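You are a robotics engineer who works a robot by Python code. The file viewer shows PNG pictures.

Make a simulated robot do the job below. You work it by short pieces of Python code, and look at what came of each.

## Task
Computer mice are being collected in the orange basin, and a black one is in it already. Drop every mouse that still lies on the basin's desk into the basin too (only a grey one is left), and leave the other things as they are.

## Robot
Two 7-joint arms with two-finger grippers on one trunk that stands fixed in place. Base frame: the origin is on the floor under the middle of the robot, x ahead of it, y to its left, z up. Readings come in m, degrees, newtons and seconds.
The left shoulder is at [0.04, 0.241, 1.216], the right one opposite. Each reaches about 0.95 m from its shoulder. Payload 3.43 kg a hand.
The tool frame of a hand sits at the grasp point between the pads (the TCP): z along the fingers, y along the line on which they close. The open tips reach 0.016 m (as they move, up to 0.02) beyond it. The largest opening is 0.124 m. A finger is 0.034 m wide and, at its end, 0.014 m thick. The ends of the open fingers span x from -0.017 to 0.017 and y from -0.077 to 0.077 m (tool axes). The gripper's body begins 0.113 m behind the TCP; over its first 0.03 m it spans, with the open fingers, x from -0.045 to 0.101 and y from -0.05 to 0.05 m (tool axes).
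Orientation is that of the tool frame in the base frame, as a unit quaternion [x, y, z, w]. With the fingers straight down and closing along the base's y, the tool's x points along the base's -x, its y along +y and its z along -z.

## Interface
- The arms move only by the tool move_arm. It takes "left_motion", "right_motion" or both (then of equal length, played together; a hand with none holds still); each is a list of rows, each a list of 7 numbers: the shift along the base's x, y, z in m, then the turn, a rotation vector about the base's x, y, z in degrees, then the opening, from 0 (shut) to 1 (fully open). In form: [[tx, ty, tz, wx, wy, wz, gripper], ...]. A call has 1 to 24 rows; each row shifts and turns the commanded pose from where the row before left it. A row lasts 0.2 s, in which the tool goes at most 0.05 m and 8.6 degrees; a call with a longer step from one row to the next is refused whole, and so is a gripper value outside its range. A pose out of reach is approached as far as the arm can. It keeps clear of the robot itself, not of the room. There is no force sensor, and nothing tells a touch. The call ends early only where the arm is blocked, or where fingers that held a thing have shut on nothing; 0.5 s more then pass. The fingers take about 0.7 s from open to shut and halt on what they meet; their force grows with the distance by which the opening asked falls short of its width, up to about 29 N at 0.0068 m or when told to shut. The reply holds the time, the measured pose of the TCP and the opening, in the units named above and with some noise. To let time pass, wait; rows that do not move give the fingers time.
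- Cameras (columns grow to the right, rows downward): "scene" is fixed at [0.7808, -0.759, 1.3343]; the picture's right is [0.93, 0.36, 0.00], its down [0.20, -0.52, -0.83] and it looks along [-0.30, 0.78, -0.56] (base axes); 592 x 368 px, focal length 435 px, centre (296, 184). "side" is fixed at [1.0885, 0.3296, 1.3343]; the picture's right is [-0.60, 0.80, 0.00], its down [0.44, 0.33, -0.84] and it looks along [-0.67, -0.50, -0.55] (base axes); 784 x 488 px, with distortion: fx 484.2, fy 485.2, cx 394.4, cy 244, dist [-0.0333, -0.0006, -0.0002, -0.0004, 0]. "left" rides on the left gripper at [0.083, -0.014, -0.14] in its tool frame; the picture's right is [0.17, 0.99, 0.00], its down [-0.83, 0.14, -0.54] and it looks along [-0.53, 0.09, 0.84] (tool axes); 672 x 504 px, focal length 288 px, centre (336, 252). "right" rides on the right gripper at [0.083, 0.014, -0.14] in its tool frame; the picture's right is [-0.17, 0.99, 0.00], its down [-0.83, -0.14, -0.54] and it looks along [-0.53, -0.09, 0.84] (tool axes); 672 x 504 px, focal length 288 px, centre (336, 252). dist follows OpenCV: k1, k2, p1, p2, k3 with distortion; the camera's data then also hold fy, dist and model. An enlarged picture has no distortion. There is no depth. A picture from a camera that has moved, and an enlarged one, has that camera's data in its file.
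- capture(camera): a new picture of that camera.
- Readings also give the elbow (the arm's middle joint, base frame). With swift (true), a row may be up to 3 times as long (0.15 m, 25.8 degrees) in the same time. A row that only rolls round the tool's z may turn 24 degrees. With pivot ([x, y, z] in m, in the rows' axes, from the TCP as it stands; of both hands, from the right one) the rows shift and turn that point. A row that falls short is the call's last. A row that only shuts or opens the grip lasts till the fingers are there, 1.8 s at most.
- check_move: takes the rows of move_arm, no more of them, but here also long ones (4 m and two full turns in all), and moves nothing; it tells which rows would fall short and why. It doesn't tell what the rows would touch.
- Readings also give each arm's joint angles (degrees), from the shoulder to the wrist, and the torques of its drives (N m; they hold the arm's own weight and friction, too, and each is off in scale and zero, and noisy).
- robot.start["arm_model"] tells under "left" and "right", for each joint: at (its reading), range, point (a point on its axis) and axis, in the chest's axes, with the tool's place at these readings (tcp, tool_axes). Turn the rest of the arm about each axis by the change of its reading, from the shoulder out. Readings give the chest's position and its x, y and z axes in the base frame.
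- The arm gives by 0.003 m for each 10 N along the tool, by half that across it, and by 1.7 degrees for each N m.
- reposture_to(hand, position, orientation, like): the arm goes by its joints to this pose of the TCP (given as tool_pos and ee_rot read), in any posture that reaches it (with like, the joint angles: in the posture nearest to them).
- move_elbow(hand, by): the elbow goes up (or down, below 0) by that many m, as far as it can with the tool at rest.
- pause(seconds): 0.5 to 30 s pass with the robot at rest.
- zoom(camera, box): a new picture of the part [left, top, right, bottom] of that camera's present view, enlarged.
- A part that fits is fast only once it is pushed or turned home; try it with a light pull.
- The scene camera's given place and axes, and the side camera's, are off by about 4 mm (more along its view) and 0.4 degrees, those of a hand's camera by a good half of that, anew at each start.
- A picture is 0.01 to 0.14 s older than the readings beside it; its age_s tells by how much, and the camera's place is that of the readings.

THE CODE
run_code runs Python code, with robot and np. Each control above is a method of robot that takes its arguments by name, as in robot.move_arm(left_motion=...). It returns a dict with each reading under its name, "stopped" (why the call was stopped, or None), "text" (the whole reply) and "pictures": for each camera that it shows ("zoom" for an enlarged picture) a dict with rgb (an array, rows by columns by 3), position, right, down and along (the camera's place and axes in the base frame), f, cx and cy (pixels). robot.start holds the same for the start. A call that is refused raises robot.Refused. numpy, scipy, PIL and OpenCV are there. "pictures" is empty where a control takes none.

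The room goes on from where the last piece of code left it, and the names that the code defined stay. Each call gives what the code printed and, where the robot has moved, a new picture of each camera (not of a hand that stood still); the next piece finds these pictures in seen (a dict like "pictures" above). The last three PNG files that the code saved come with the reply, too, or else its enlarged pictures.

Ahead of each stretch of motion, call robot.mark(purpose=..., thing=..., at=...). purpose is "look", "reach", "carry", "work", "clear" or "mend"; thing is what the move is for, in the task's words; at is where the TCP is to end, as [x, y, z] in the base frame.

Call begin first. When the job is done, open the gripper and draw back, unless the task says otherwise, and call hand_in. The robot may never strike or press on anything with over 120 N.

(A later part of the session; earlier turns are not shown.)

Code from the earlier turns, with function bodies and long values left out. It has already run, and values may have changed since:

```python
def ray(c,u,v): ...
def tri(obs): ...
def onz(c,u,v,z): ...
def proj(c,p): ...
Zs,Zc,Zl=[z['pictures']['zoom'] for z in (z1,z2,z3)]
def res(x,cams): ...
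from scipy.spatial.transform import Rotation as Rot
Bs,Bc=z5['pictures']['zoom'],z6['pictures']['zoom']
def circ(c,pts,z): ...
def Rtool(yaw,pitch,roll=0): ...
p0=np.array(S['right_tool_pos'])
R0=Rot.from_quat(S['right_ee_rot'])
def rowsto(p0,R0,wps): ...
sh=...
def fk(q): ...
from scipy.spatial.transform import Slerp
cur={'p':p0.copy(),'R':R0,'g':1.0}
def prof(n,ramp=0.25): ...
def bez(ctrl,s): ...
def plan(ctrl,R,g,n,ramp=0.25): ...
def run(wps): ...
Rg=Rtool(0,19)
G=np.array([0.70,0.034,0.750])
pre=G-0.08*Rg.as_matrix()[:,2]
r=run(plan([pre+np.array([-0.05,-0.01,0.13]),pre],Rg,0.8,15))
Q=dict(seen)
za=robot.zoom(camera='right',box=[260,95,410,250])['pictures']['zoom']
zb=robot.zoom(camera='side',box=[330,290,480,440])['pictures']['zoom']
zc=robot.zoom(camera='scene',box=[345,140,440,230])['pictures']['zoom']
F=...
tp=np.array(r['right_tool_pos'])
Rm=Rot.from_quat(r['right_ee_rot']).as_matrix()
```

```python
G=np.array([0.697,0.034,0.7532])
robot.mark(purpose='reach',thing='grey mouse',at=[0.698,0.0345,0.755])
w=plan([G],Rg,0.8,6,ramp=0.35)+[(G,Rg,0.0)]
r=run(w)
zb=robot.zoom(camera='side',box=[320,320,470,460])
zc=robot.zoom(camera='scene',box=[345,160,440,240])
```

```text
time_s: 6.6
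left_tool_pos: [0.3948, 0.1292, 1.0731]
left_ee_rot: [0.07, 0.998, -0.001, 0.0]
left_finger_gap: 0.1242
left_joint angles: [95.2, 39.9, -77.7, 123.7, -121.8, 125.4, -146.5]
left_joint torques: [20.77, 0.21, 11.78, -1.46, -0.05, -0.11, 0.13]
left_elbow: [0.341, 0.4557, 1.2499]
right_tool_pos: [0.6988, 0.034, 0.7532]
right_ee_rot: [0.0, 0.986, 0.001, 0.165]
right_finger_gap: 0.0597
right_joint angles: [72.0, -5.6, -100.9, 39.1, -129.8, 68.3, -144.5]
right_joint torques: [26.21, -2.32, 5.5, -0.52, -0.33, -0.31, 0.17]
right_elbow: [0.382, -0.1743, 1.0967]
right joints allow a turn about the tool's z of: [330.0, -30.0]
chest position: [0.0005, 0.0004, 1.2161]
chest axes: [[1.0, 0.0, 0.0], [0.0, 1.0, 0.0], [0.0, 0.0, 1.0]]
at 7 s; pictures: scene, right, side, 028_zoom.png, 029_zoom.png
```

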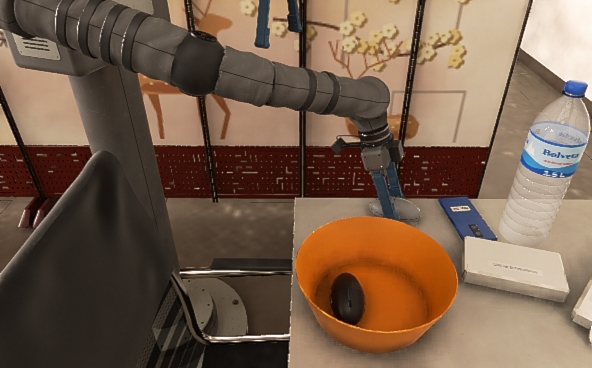

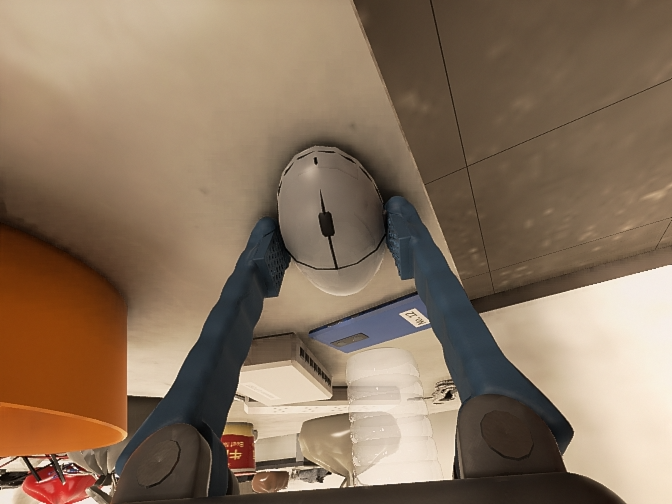

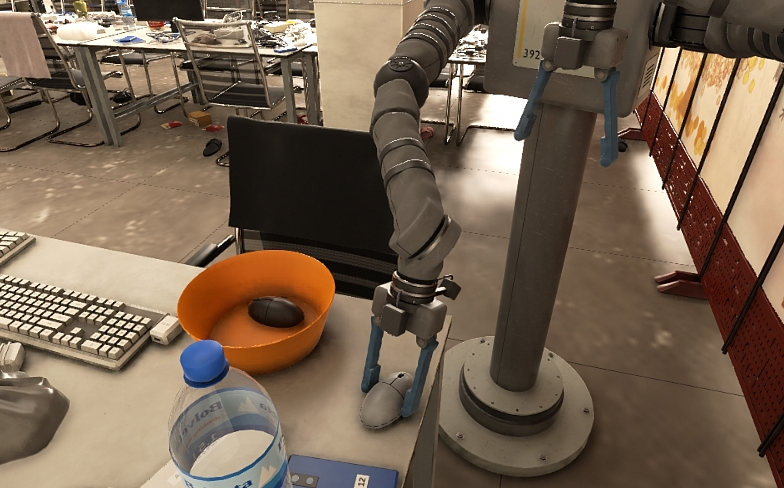

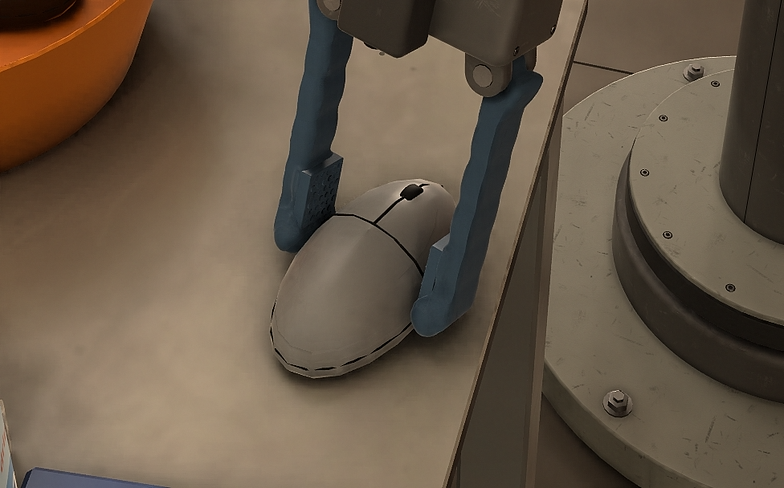

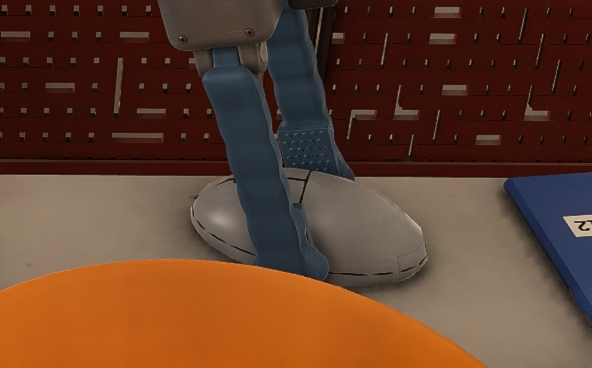

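```python
BC=np.array([0.712,-0.235]);BZ0,BZ1,BR0,BR1=0.733,0.823,0.0965,0.131
xp=np.array([np.cos(np.radians(21)),np.sin(np.radians(21))])
print('black cross',onz(Bs,449,210,0.770))
BK=BC+xp*(-0.039)
# points of hand + mouse in the tool frame
def handpts(gap,with_mouse=True):
    pts=[]
    for s in (-1,1):
        for z in np.linspace(0.019,-0.113,14):
            yo=np.interp(z,[-0.113,0.019],[0.06,gap/2+0.015])
            for x in (-0.017,0,0.017): pts.append([x,s*yo,z])
    for x in np.linspace(-0.045,0.101,10):
        for y in np.linspace(-0.05,0.05,7): pts.append([x,y,-0.113])
    pts=np.array(pts)
    if with_mouse:
        a=np.linspace(0,2*np.pi,36)
        m=np.r_[np.c_[0.703+0.06*np.cos(a),0.0345+0.032*np.sin(a),0*a+0.738],np.c_[0.703+0.055*np.cos(a),0.0345+0.028*np.sin(a),0*a+0.729]]
        pts=np.r_[pts,(m-np.array([0.6988,0.034,0.7532]))@Rg.as_matrix()]
    return pts
def clear(p,R,gap,wm=True):
    q=handpts(gap,wm)@R.as_matrix().T+p
    rr=np.hypot(*(q[:,:2]-BC).T);X=np.c_[rr,q[:,2]]
    A=np.array([BR0,BZ0]);B=np.array([BR1,BZ1]);t=np.clip((X-A)@(B-A)/((B-A)@(B-A)),0,1)
    dw=np.linalg.norm(X-A-t[:,None]*(B-A),axis=1).min()
    u,v=np.meshgrid(np.linspace(0,2*np.pi,60),np.linspace(0,np.pi/2,12))
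    bm=np.c_[BK+np.outer((0.031*np.cos(u)*np.cos(v)).ravel(),xp)+np.outer((0.06*np.sin(u)*np.cos(v)).ravel(),[-xp[1],xp[0]]),BZ0+0.012+0.026*np.sin(v).ravel()]
    db=np.linalg.norm(q[:,None]-bm[None],axis=2).min()
    return round(dw,4),round(db,4),round(q[:,2].min()-BZ0,4)
Rr=Rtool(-66,15,9)
REL=np.r_[BC+xp*0.042,0.771]
print(REL,clear(REL,Rr,0.06),clear(REL,Rr,0.074,False),np.linalg.norm(REL-0.245*Rr.as_matrix()[:,2]-sh))
PRE=REL+np.array([-0.014,0.006,0.095])
w=plan([G+[-0.01,0.005,0.17],[0.71,-0.08,0.94],PRE+[-0.005,0.01,0.06],PRE],Rr,0.0,18)
for p,R,g in w: print(p.round(3),clear(p,R,0.06))
print(robot.check_move(right_motion=rowsto(cur['p'],cur['R'],w+[(REL,Rr,0)]))['text'])
```

```text
black cross [ 0.67545586 -0.25322718  0.77      ]
[ 0.75121038 -0.21994855  0.771     ] (np.float64(0.0137), np.float64(0.0072), np.float64(0.0082)) (np.float64(0.0077), np.float64(0.0017), np.float64(0.0074)) 0.6879672138987312
[0.697 0.034 0.756] (np.float64(0.0842), np.float64(0.179), np.float64(-0.0009))
[0.696 0.034 0.766] (np.float64(0.0851), np.float64(0.1807), np.float64(0.0082))
[0.696 0.033 0.781] (np.float64(0.0858), np.float64(0.1829), np.float64(0.0235))
[0.695 0.031 0.803] (np.float64(0.0847), np.float64(0.1842), np.float64(0.0448))
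[0.695 0.024 0.83 ] (np.float64(0.0793), np.float64(0.185), np.float64(0.0715))
[0.696 0.013 0.855] (np.float64(0.07), np.float64(0.1846), np.float64(0.0964))
[ 0.698 -0.004  0.877] (np.float64(0.0641), np.float64(0.1821), np.float64(0.118))
[ 0.701 -0.025  0.895] (np.float64(0.0634), np.float64(0.1771), np.float64(0.1351))
[ 0.705 -0.05   0.907] (np.float64(0.0606), np.float64(0.1699), np.float64(0.1471))
[ 0.71  -0.077  0.915] (np.float64(0.0644), np.float64(0.1609), np.float64(0.1542))
[ 0.715 -0.104  0.918] (np.float64(0.0687), np.float64(0.1505), np.float64(0.157))
[ 0.72  -0.131  0.917] (np.float64(0.0697), np.float64(0.1387), np.float64(0.1558))
[ 0.725 -0.158  0.912] (np.float64(0.0682), np.float64(0.1254), np.float64(0.1506))
[ 0.73  -0.184  0.903] (np.float64(0.0671), np.float64(0.1099), np.float64(0.1404))
[ 0.734 -0.201  0.89 ] (np.float64(0.0663), np.float64(0.0949), np.float64(0.1277))
[ 0.736 -0.21   0.878] (np.float64(0.0614), np.float64(0.082), np.float64(0.1151))
[ 0.737 -0.213  0.869] (np.float64(0.0574), np.float64(0.0734), np.float64(0.1062))
[ 0.737 -0.214  0.866] (np.float64(0.0561), np.float64(0.0705), np.float64(0.1032))
every row is in reach
at 7 s; pictures: scene, side
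```

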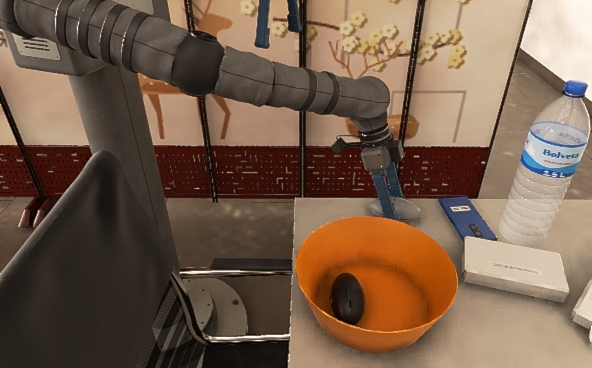

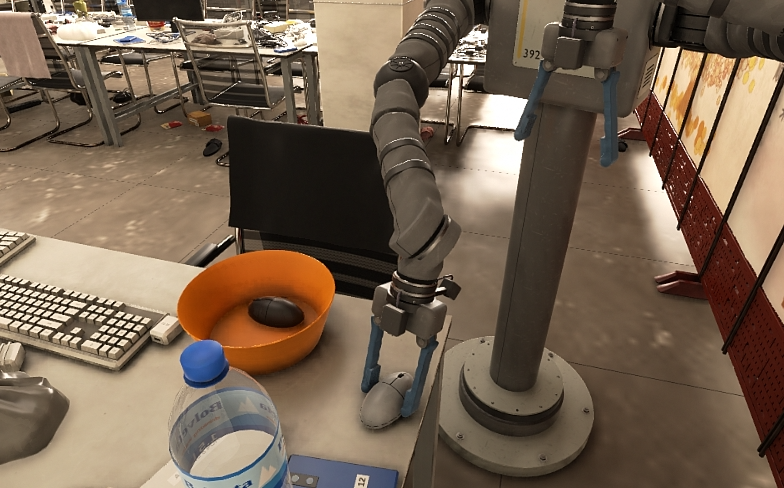

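```python
robot.mark(purpose='carry',thing='grey mouse',at=REL.tolist())
r=run(w)
Q=dict(r['pictures']);print(Q.keys())
za=robot.zoom(camera='right',box=[130,30,470,340])['pictures']['zoom']
zb=robot.zoom(camera='side',box=[160,200,350,385])['pictures']['zoom']
```

```text
time_s: 10.8
left_tool_pos: [0.3949, 0.1292, 1.0731]
left_ee_rot: [0.07, 0.998, -0.001, 0.0]
left_finger_gap: 0.1242
left_joint angles: [95.2, 39.9, -77.7, 123.7, -121.8, 125.4, -146.5]
left_joint torques: [20.25, 0.13, 11.72, -1.49, -0.05, -0.2, 0.1]
left_elbow: [0.341, 0.4557, 1.2499]
right_tool_pos: [0.7372, -0.2144, 0.8675]
right_ee_rot: [0.548, 0.822, -0.005, 0.153]
right_finger_gap: 0.0597
right_joint angles: [82.2, 19.4, -95.5, 54.2, -134.5, 87.9, -99.1]
right_joint torques: [28.75, 0.15, 7.31, -1.62, -0.49, -0.2, 0.13]
right_elbow: [0.3891, -0.3355, 1.1628]
right joints allow a turn about the tool's z of: [280.0, -80.0]
chest position: [0.0006, 0.0004, 1.2161]
chest axes: [[1.0, 0.0, -0.0001], [0.0, 1.0, 0.0], [0.0001, 0.0, 1.0]]
dict_keys([])
at 11 s; pictures: scene, right, side, 035_zoom.png, 036_zoom.png
```

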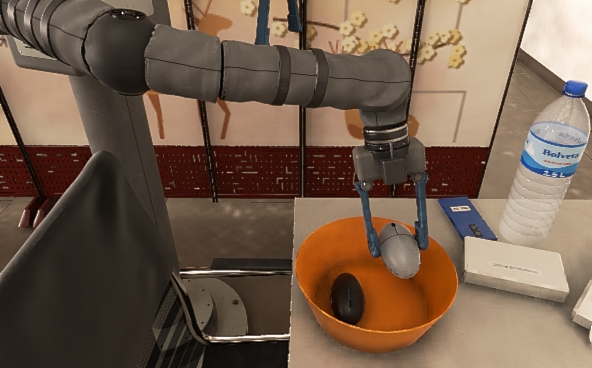

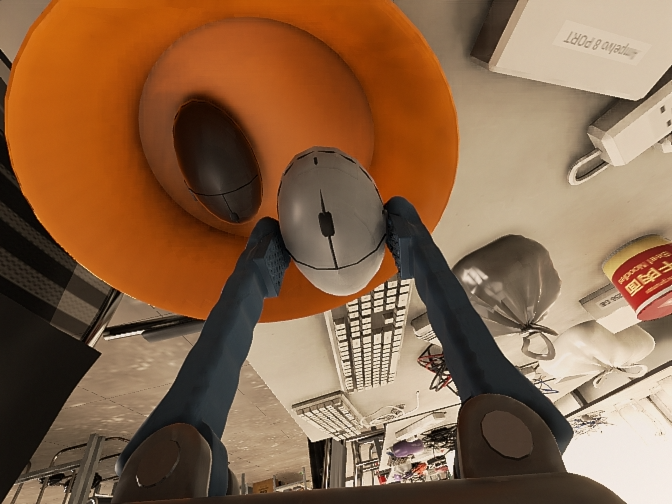

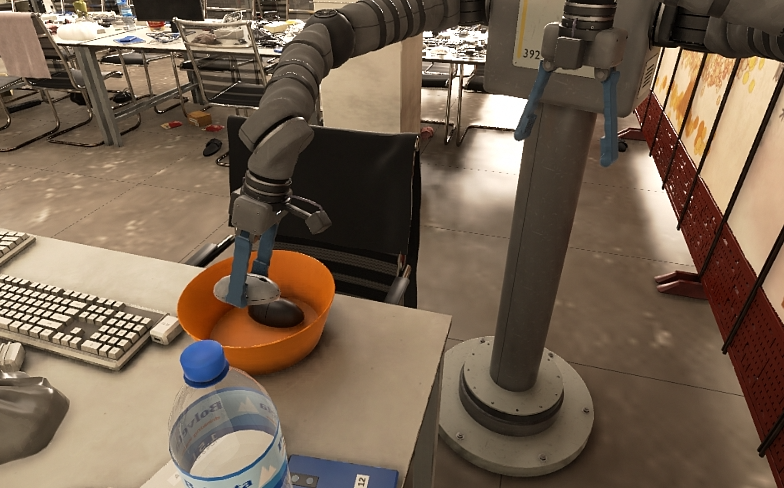

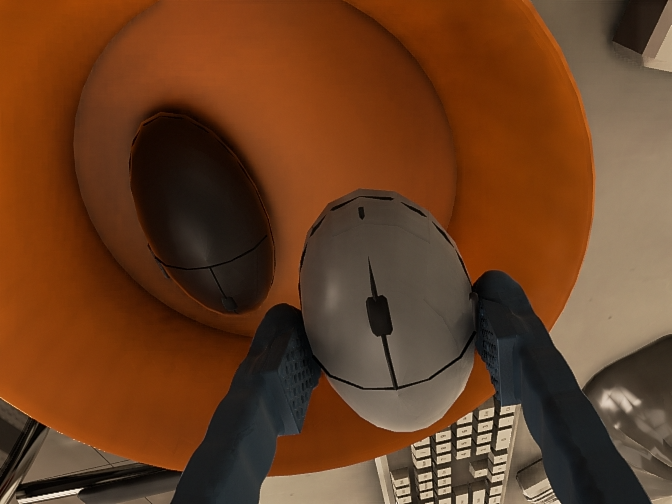

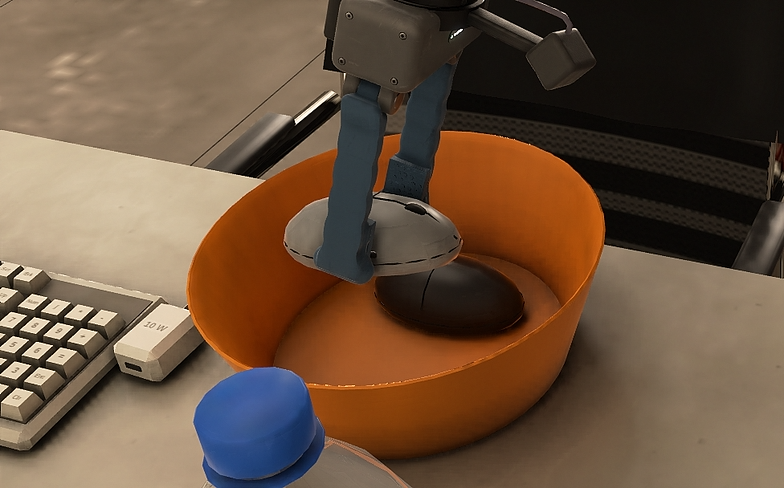

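```python
Q=dict(seen)
print('black cross',tri([(Bs,449,210),(za,210,266)]),'wheel',tri([(Bs,403,209),(za,229,305)]))
for z in (0.729,0.733,0.737):
    print(z,circ(za,[(75,140),(90,70),(130,18),(345,2),(400,45),(445,120),(457,185),(90,215),(140,283),(200,322),(240,336)],z))
for z in (0.818,0.823,0.828):
    print(z,circ(Q['right'],[(5,110),(20,40),(25,195),(80,260),(150,303),(200,317),(290,320),(440,220),(458,140),(440,60),(400,8)],z))
ol=np.array([onz(za,u,v,0.743)[:2] for u,v in [(160,112),(200,122),(240,160),(268,220),(275,270),(255,308),(150,260),(130,190),(133,140)]])
print(((ol-BC)@np.array([xp,[-xp[1],xp[0]]]).T).round(4))
print(cur['p'])
```

```text
black cross (array([ 0.6724, -0.2567,  0.7658]), [0.0007, 0.0007]) wheel (array([ 0.6814, -0.2876,  0.7574]), [0.0004, 0.0004])
0.729 (array([ 0.7091, -0.2372,  0.1001]), np.float64(0.0007))
0.733 (array([ 0.7088, -0.2351,  0.0986]), np.float64(0.0007))
0.737 (array([ 0.7084, -0.2331,  0.097 ]), np.float64(0.0007))
0.818 (array([ 0.7097, -0.2366,  0.1345]), np.float64(0.0008))
0.823 (array([ 0.7091, -0.2327,  0.1304]), np.float64(0.0008))
0.828 (array([ 0.7084, -0.2288,  0.1263]), np.float64(0.0007))
[[-0.0419  0.061 ]
 [-0.0271  0.0541]
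 [-0.0158  0.0344]
 [-0.0124  0.0009]
 [-0.0181 -0.0307]
 [-0.0379 -0.0546]
 [-0.0802 -0.0079]
 [-0.0709  0.0306]
 [-0.0584  0.0521]]
[ 0.73721038 -0.21394855  0.866     ]
at 11 s; pictures: none, as the robot has not moved
```

```python
REL=np.r_[BC+xp*0.042,0.769]
robot.mark(purpose='carry',thing='grey mouse',at=REL.tolist())
r=run(plan([REL],Rr,0.0,7,ramp=0.35))
if r and not r['stopped'] and np.linalg.norm(np.array(r['right_tool_pos'])-REL)<0.006:
    robot.mark(purpose='clear',thing='grey mouse',at=REL.tolist())
    r=run([(REL,Rr,0.59)])
zb=robot.zoom(camera='side',box=[160,200,350,385])
zc=robot.zoom(camera='scene',box=[280,190,470,360])
```

```text
time_s: 12.7
left_tool_pos: [0.3949, 0.1291, 1.0732]
left_ee_rot: [0.07, 0.998, -0.001, 0.0]
left_finger_gap: 0.1242
left_joint angles: [95.3, 39.8, -77.7, 123.7, -121.8, 125.4, -146.5]
left_joint torques: [19.96, 0.88, 11.69, -1.64, -0.06, -0.25, 0.07]
left_elbow: [0.3377, 0.4526, 1.25]
right_tool_pos: [0.7515, -0.219, 0.7717]
right_ee_rot: [0.547, 0.823, -0.005, 0.153]
right_finger_gap: 0.0597
right_joint angles: [73.0, 10.6, -93.8, 33.8, -132.0, 75.7, -103.3]
right_joint torques: [28.14, 0.0, 4.75, -1.31, -0.5, -0.35, 0.16]
right_elbow: [0.387, -0.2791, 1.1054]
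right joints allow a turn about the tool's z of: [280.0, -70.0]
chest position: [0.0005, 0.0004, 1.2161]
chest axes: [[1.0, 0.0, 0.0], [0.0, 1.0, 0.0], [0.0, 0.0, 1.0]]
time_s: 13.4
left_tool_pos: [0.3948, 0.1292, 1.0731]
left_ee_rot: [0.07, 0.998, -0.001, 0.0]
left_finger_gap: 0.1242
left_joint angles: [95.2, 39.9, -77.7, 123.7, -121.8, 125.4, -146.5]
left_joint torques: [20.41, 0.63, 11.75, -1.48, -0.03, -0.11, 0.13]
left_elbow: [0.3392, 0.4512, 1.2501]
right_tool_pos: [0.7515, -0.2188, 0.7717]
right_ee_rot: [0.547, 0.823, -0.005, 0.153]
right_finger_gap: 0.073
right_joint angles: [72.9, 10.6, -93.8, 33.8, -132.0, 75.6, -103.3]
right_joint torques: [28.44, 0.97, 4.95, -0.86, -0.39, -0.22, 0.14]
right_elbow: [0.387, -0.2791, 1.1054]
right joints allow a turn about the tool's z of: [280.0, -70.0]
chest position: [0.0005, 0.0004, 1.2161]
chest axes: [[1.0, 0.0, 0.0], [0.0, 1.0, 0.0], [0.0, 0.0, 1.0]]
at 13 s; pictures: scene, right, side, 042_zoom.png, 043_zoom.png
```

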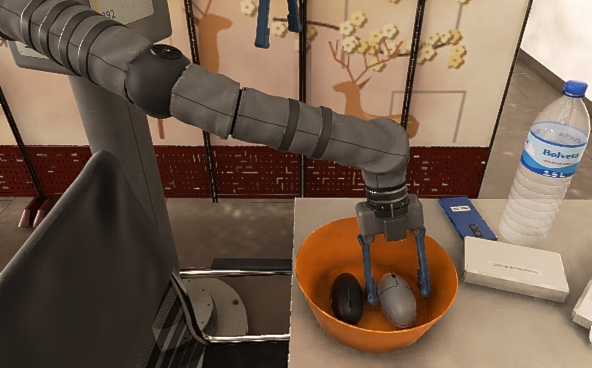

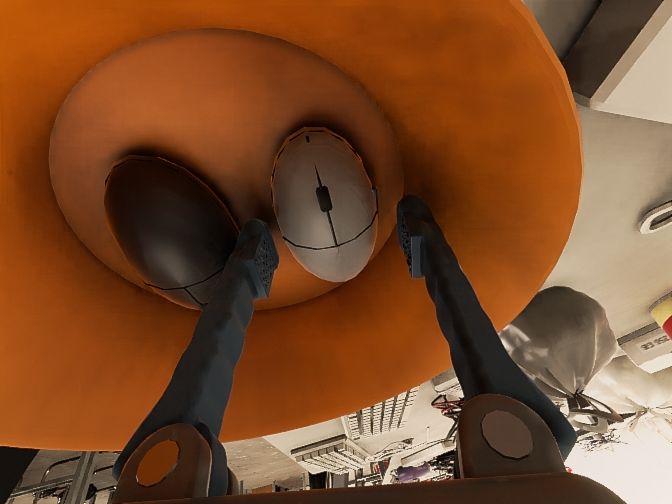

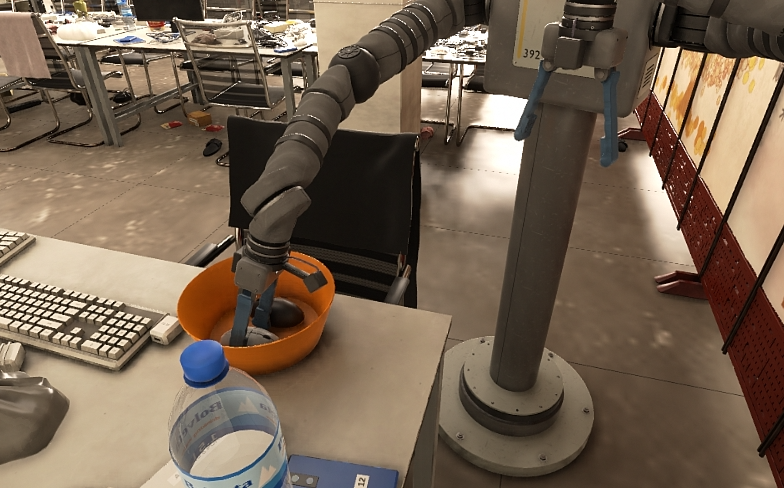

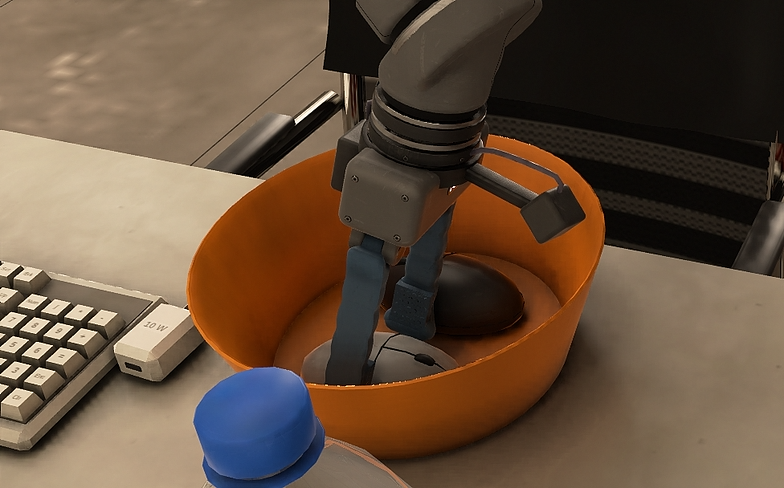

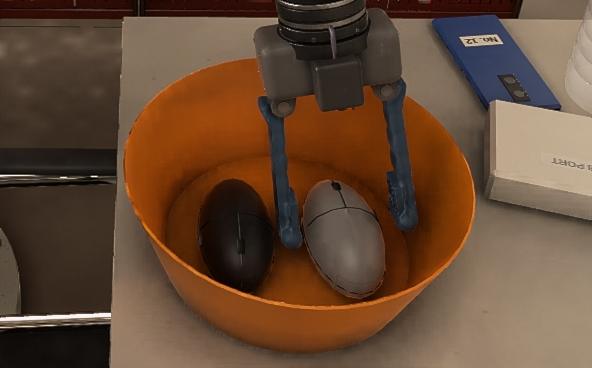

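```python
END=np.array([0.64,-0.215,1.02])
w=plan([REL+[-0.006,0.004,0.10],REL+[-0.02,0.005,0.19],END],Rr,0.59,11)
w=[(p,R,float(np.interp(p[2],[0.86,1.0],[0.59,1.0]))) for p,R,g in w]
robot.mark(purpose='clear',thing='orange basin',at=END.tolist())
r=run(w)
zb=robot.zoom(camera='side',box=[160,235,350,385])
zc=robot.zoom(camera='scene',box=[280,205,470,360])
```

```text
time_s: 16.0
left_tool_pos: [0.3948, 0.1293, 1.0731]
left_ee_rot: [0.07, 0.998, -0.001, -0.001]
left_finger_gap: 0.1242
left_joint angles: [95.2, 39.9, -77.7, 123.7, -121.8, 125.3, -146.5]
left_joint torques: [21.02, 0.03, 11.65, -1.61, -0.14, -0.11, 0.16]
left_elbow: [0.3392, 0.4512, 1.2501]
right_tool_pos: [0.6406, -0.2162, 1.0204]
right_ee_rot: [0.548, 0.822, -0.005, 0.154]
right_finger_gap: 0.124
right_joint angles: [98.2, 34.4, -96.1, 88.5, -135.3, 107.4, -92.9]
right_joint torques: [24.53, -0.63, 9.66, -2.49, -0.36, -0.11, 0.13]
right_elbow: [0.3569, -0.4225, 1.2579]
right joints allow a turn about the tool's z of: [280.0, -90.0]
chest position: [0.0005, 0.0005, 1.2161]
chest axes: [[1.0, 0.0, 0.0], [0.0, 1.0, 0.0], [0.0, 0.0, 1.0]]
at 16 s; pictures: scene, right, side, 047_zoom.png, 048_zoom.png
```

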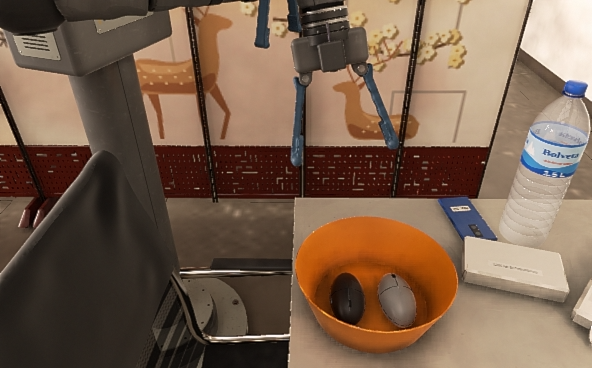

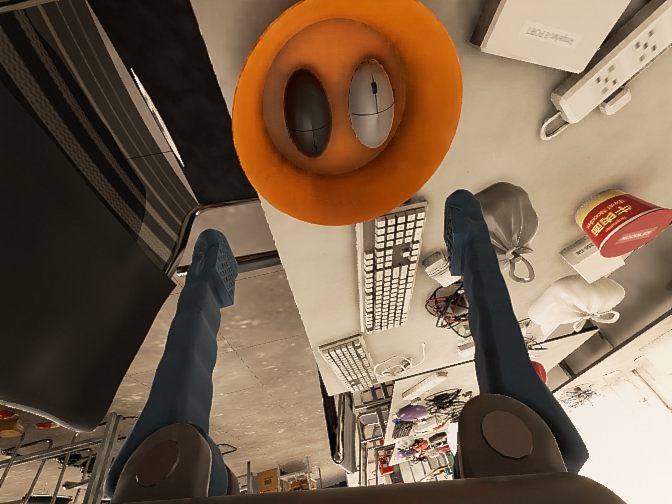

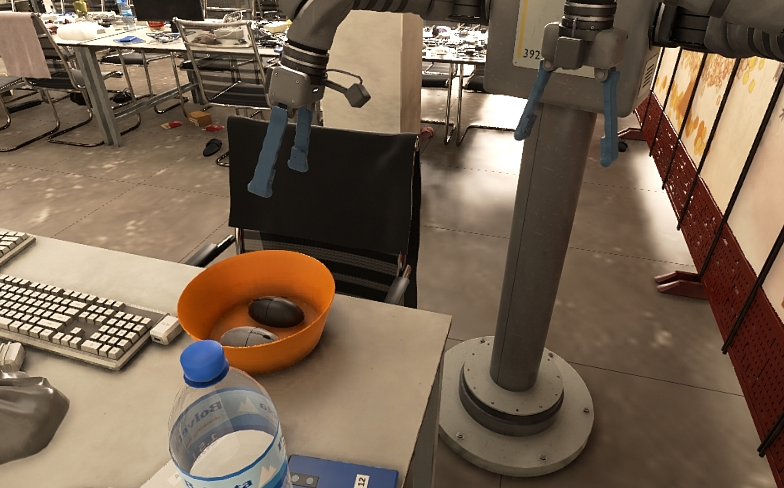

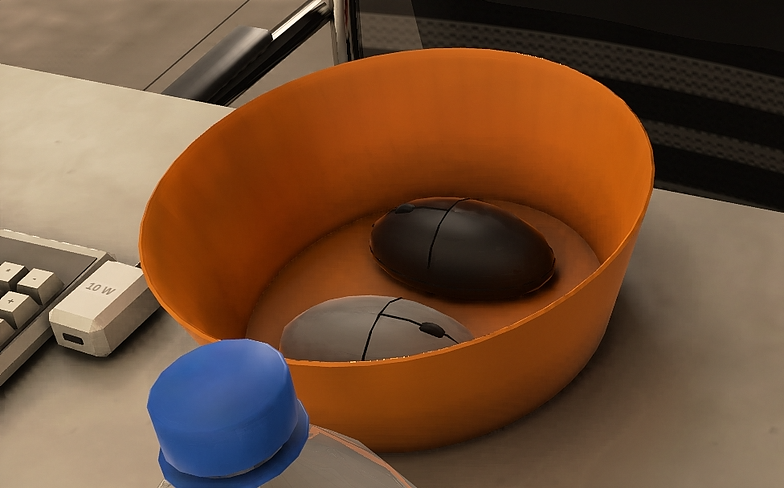

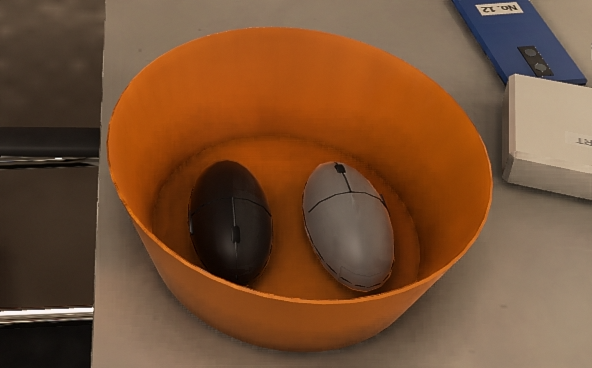

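Request:
hand_in()

```text
Handed in.
```

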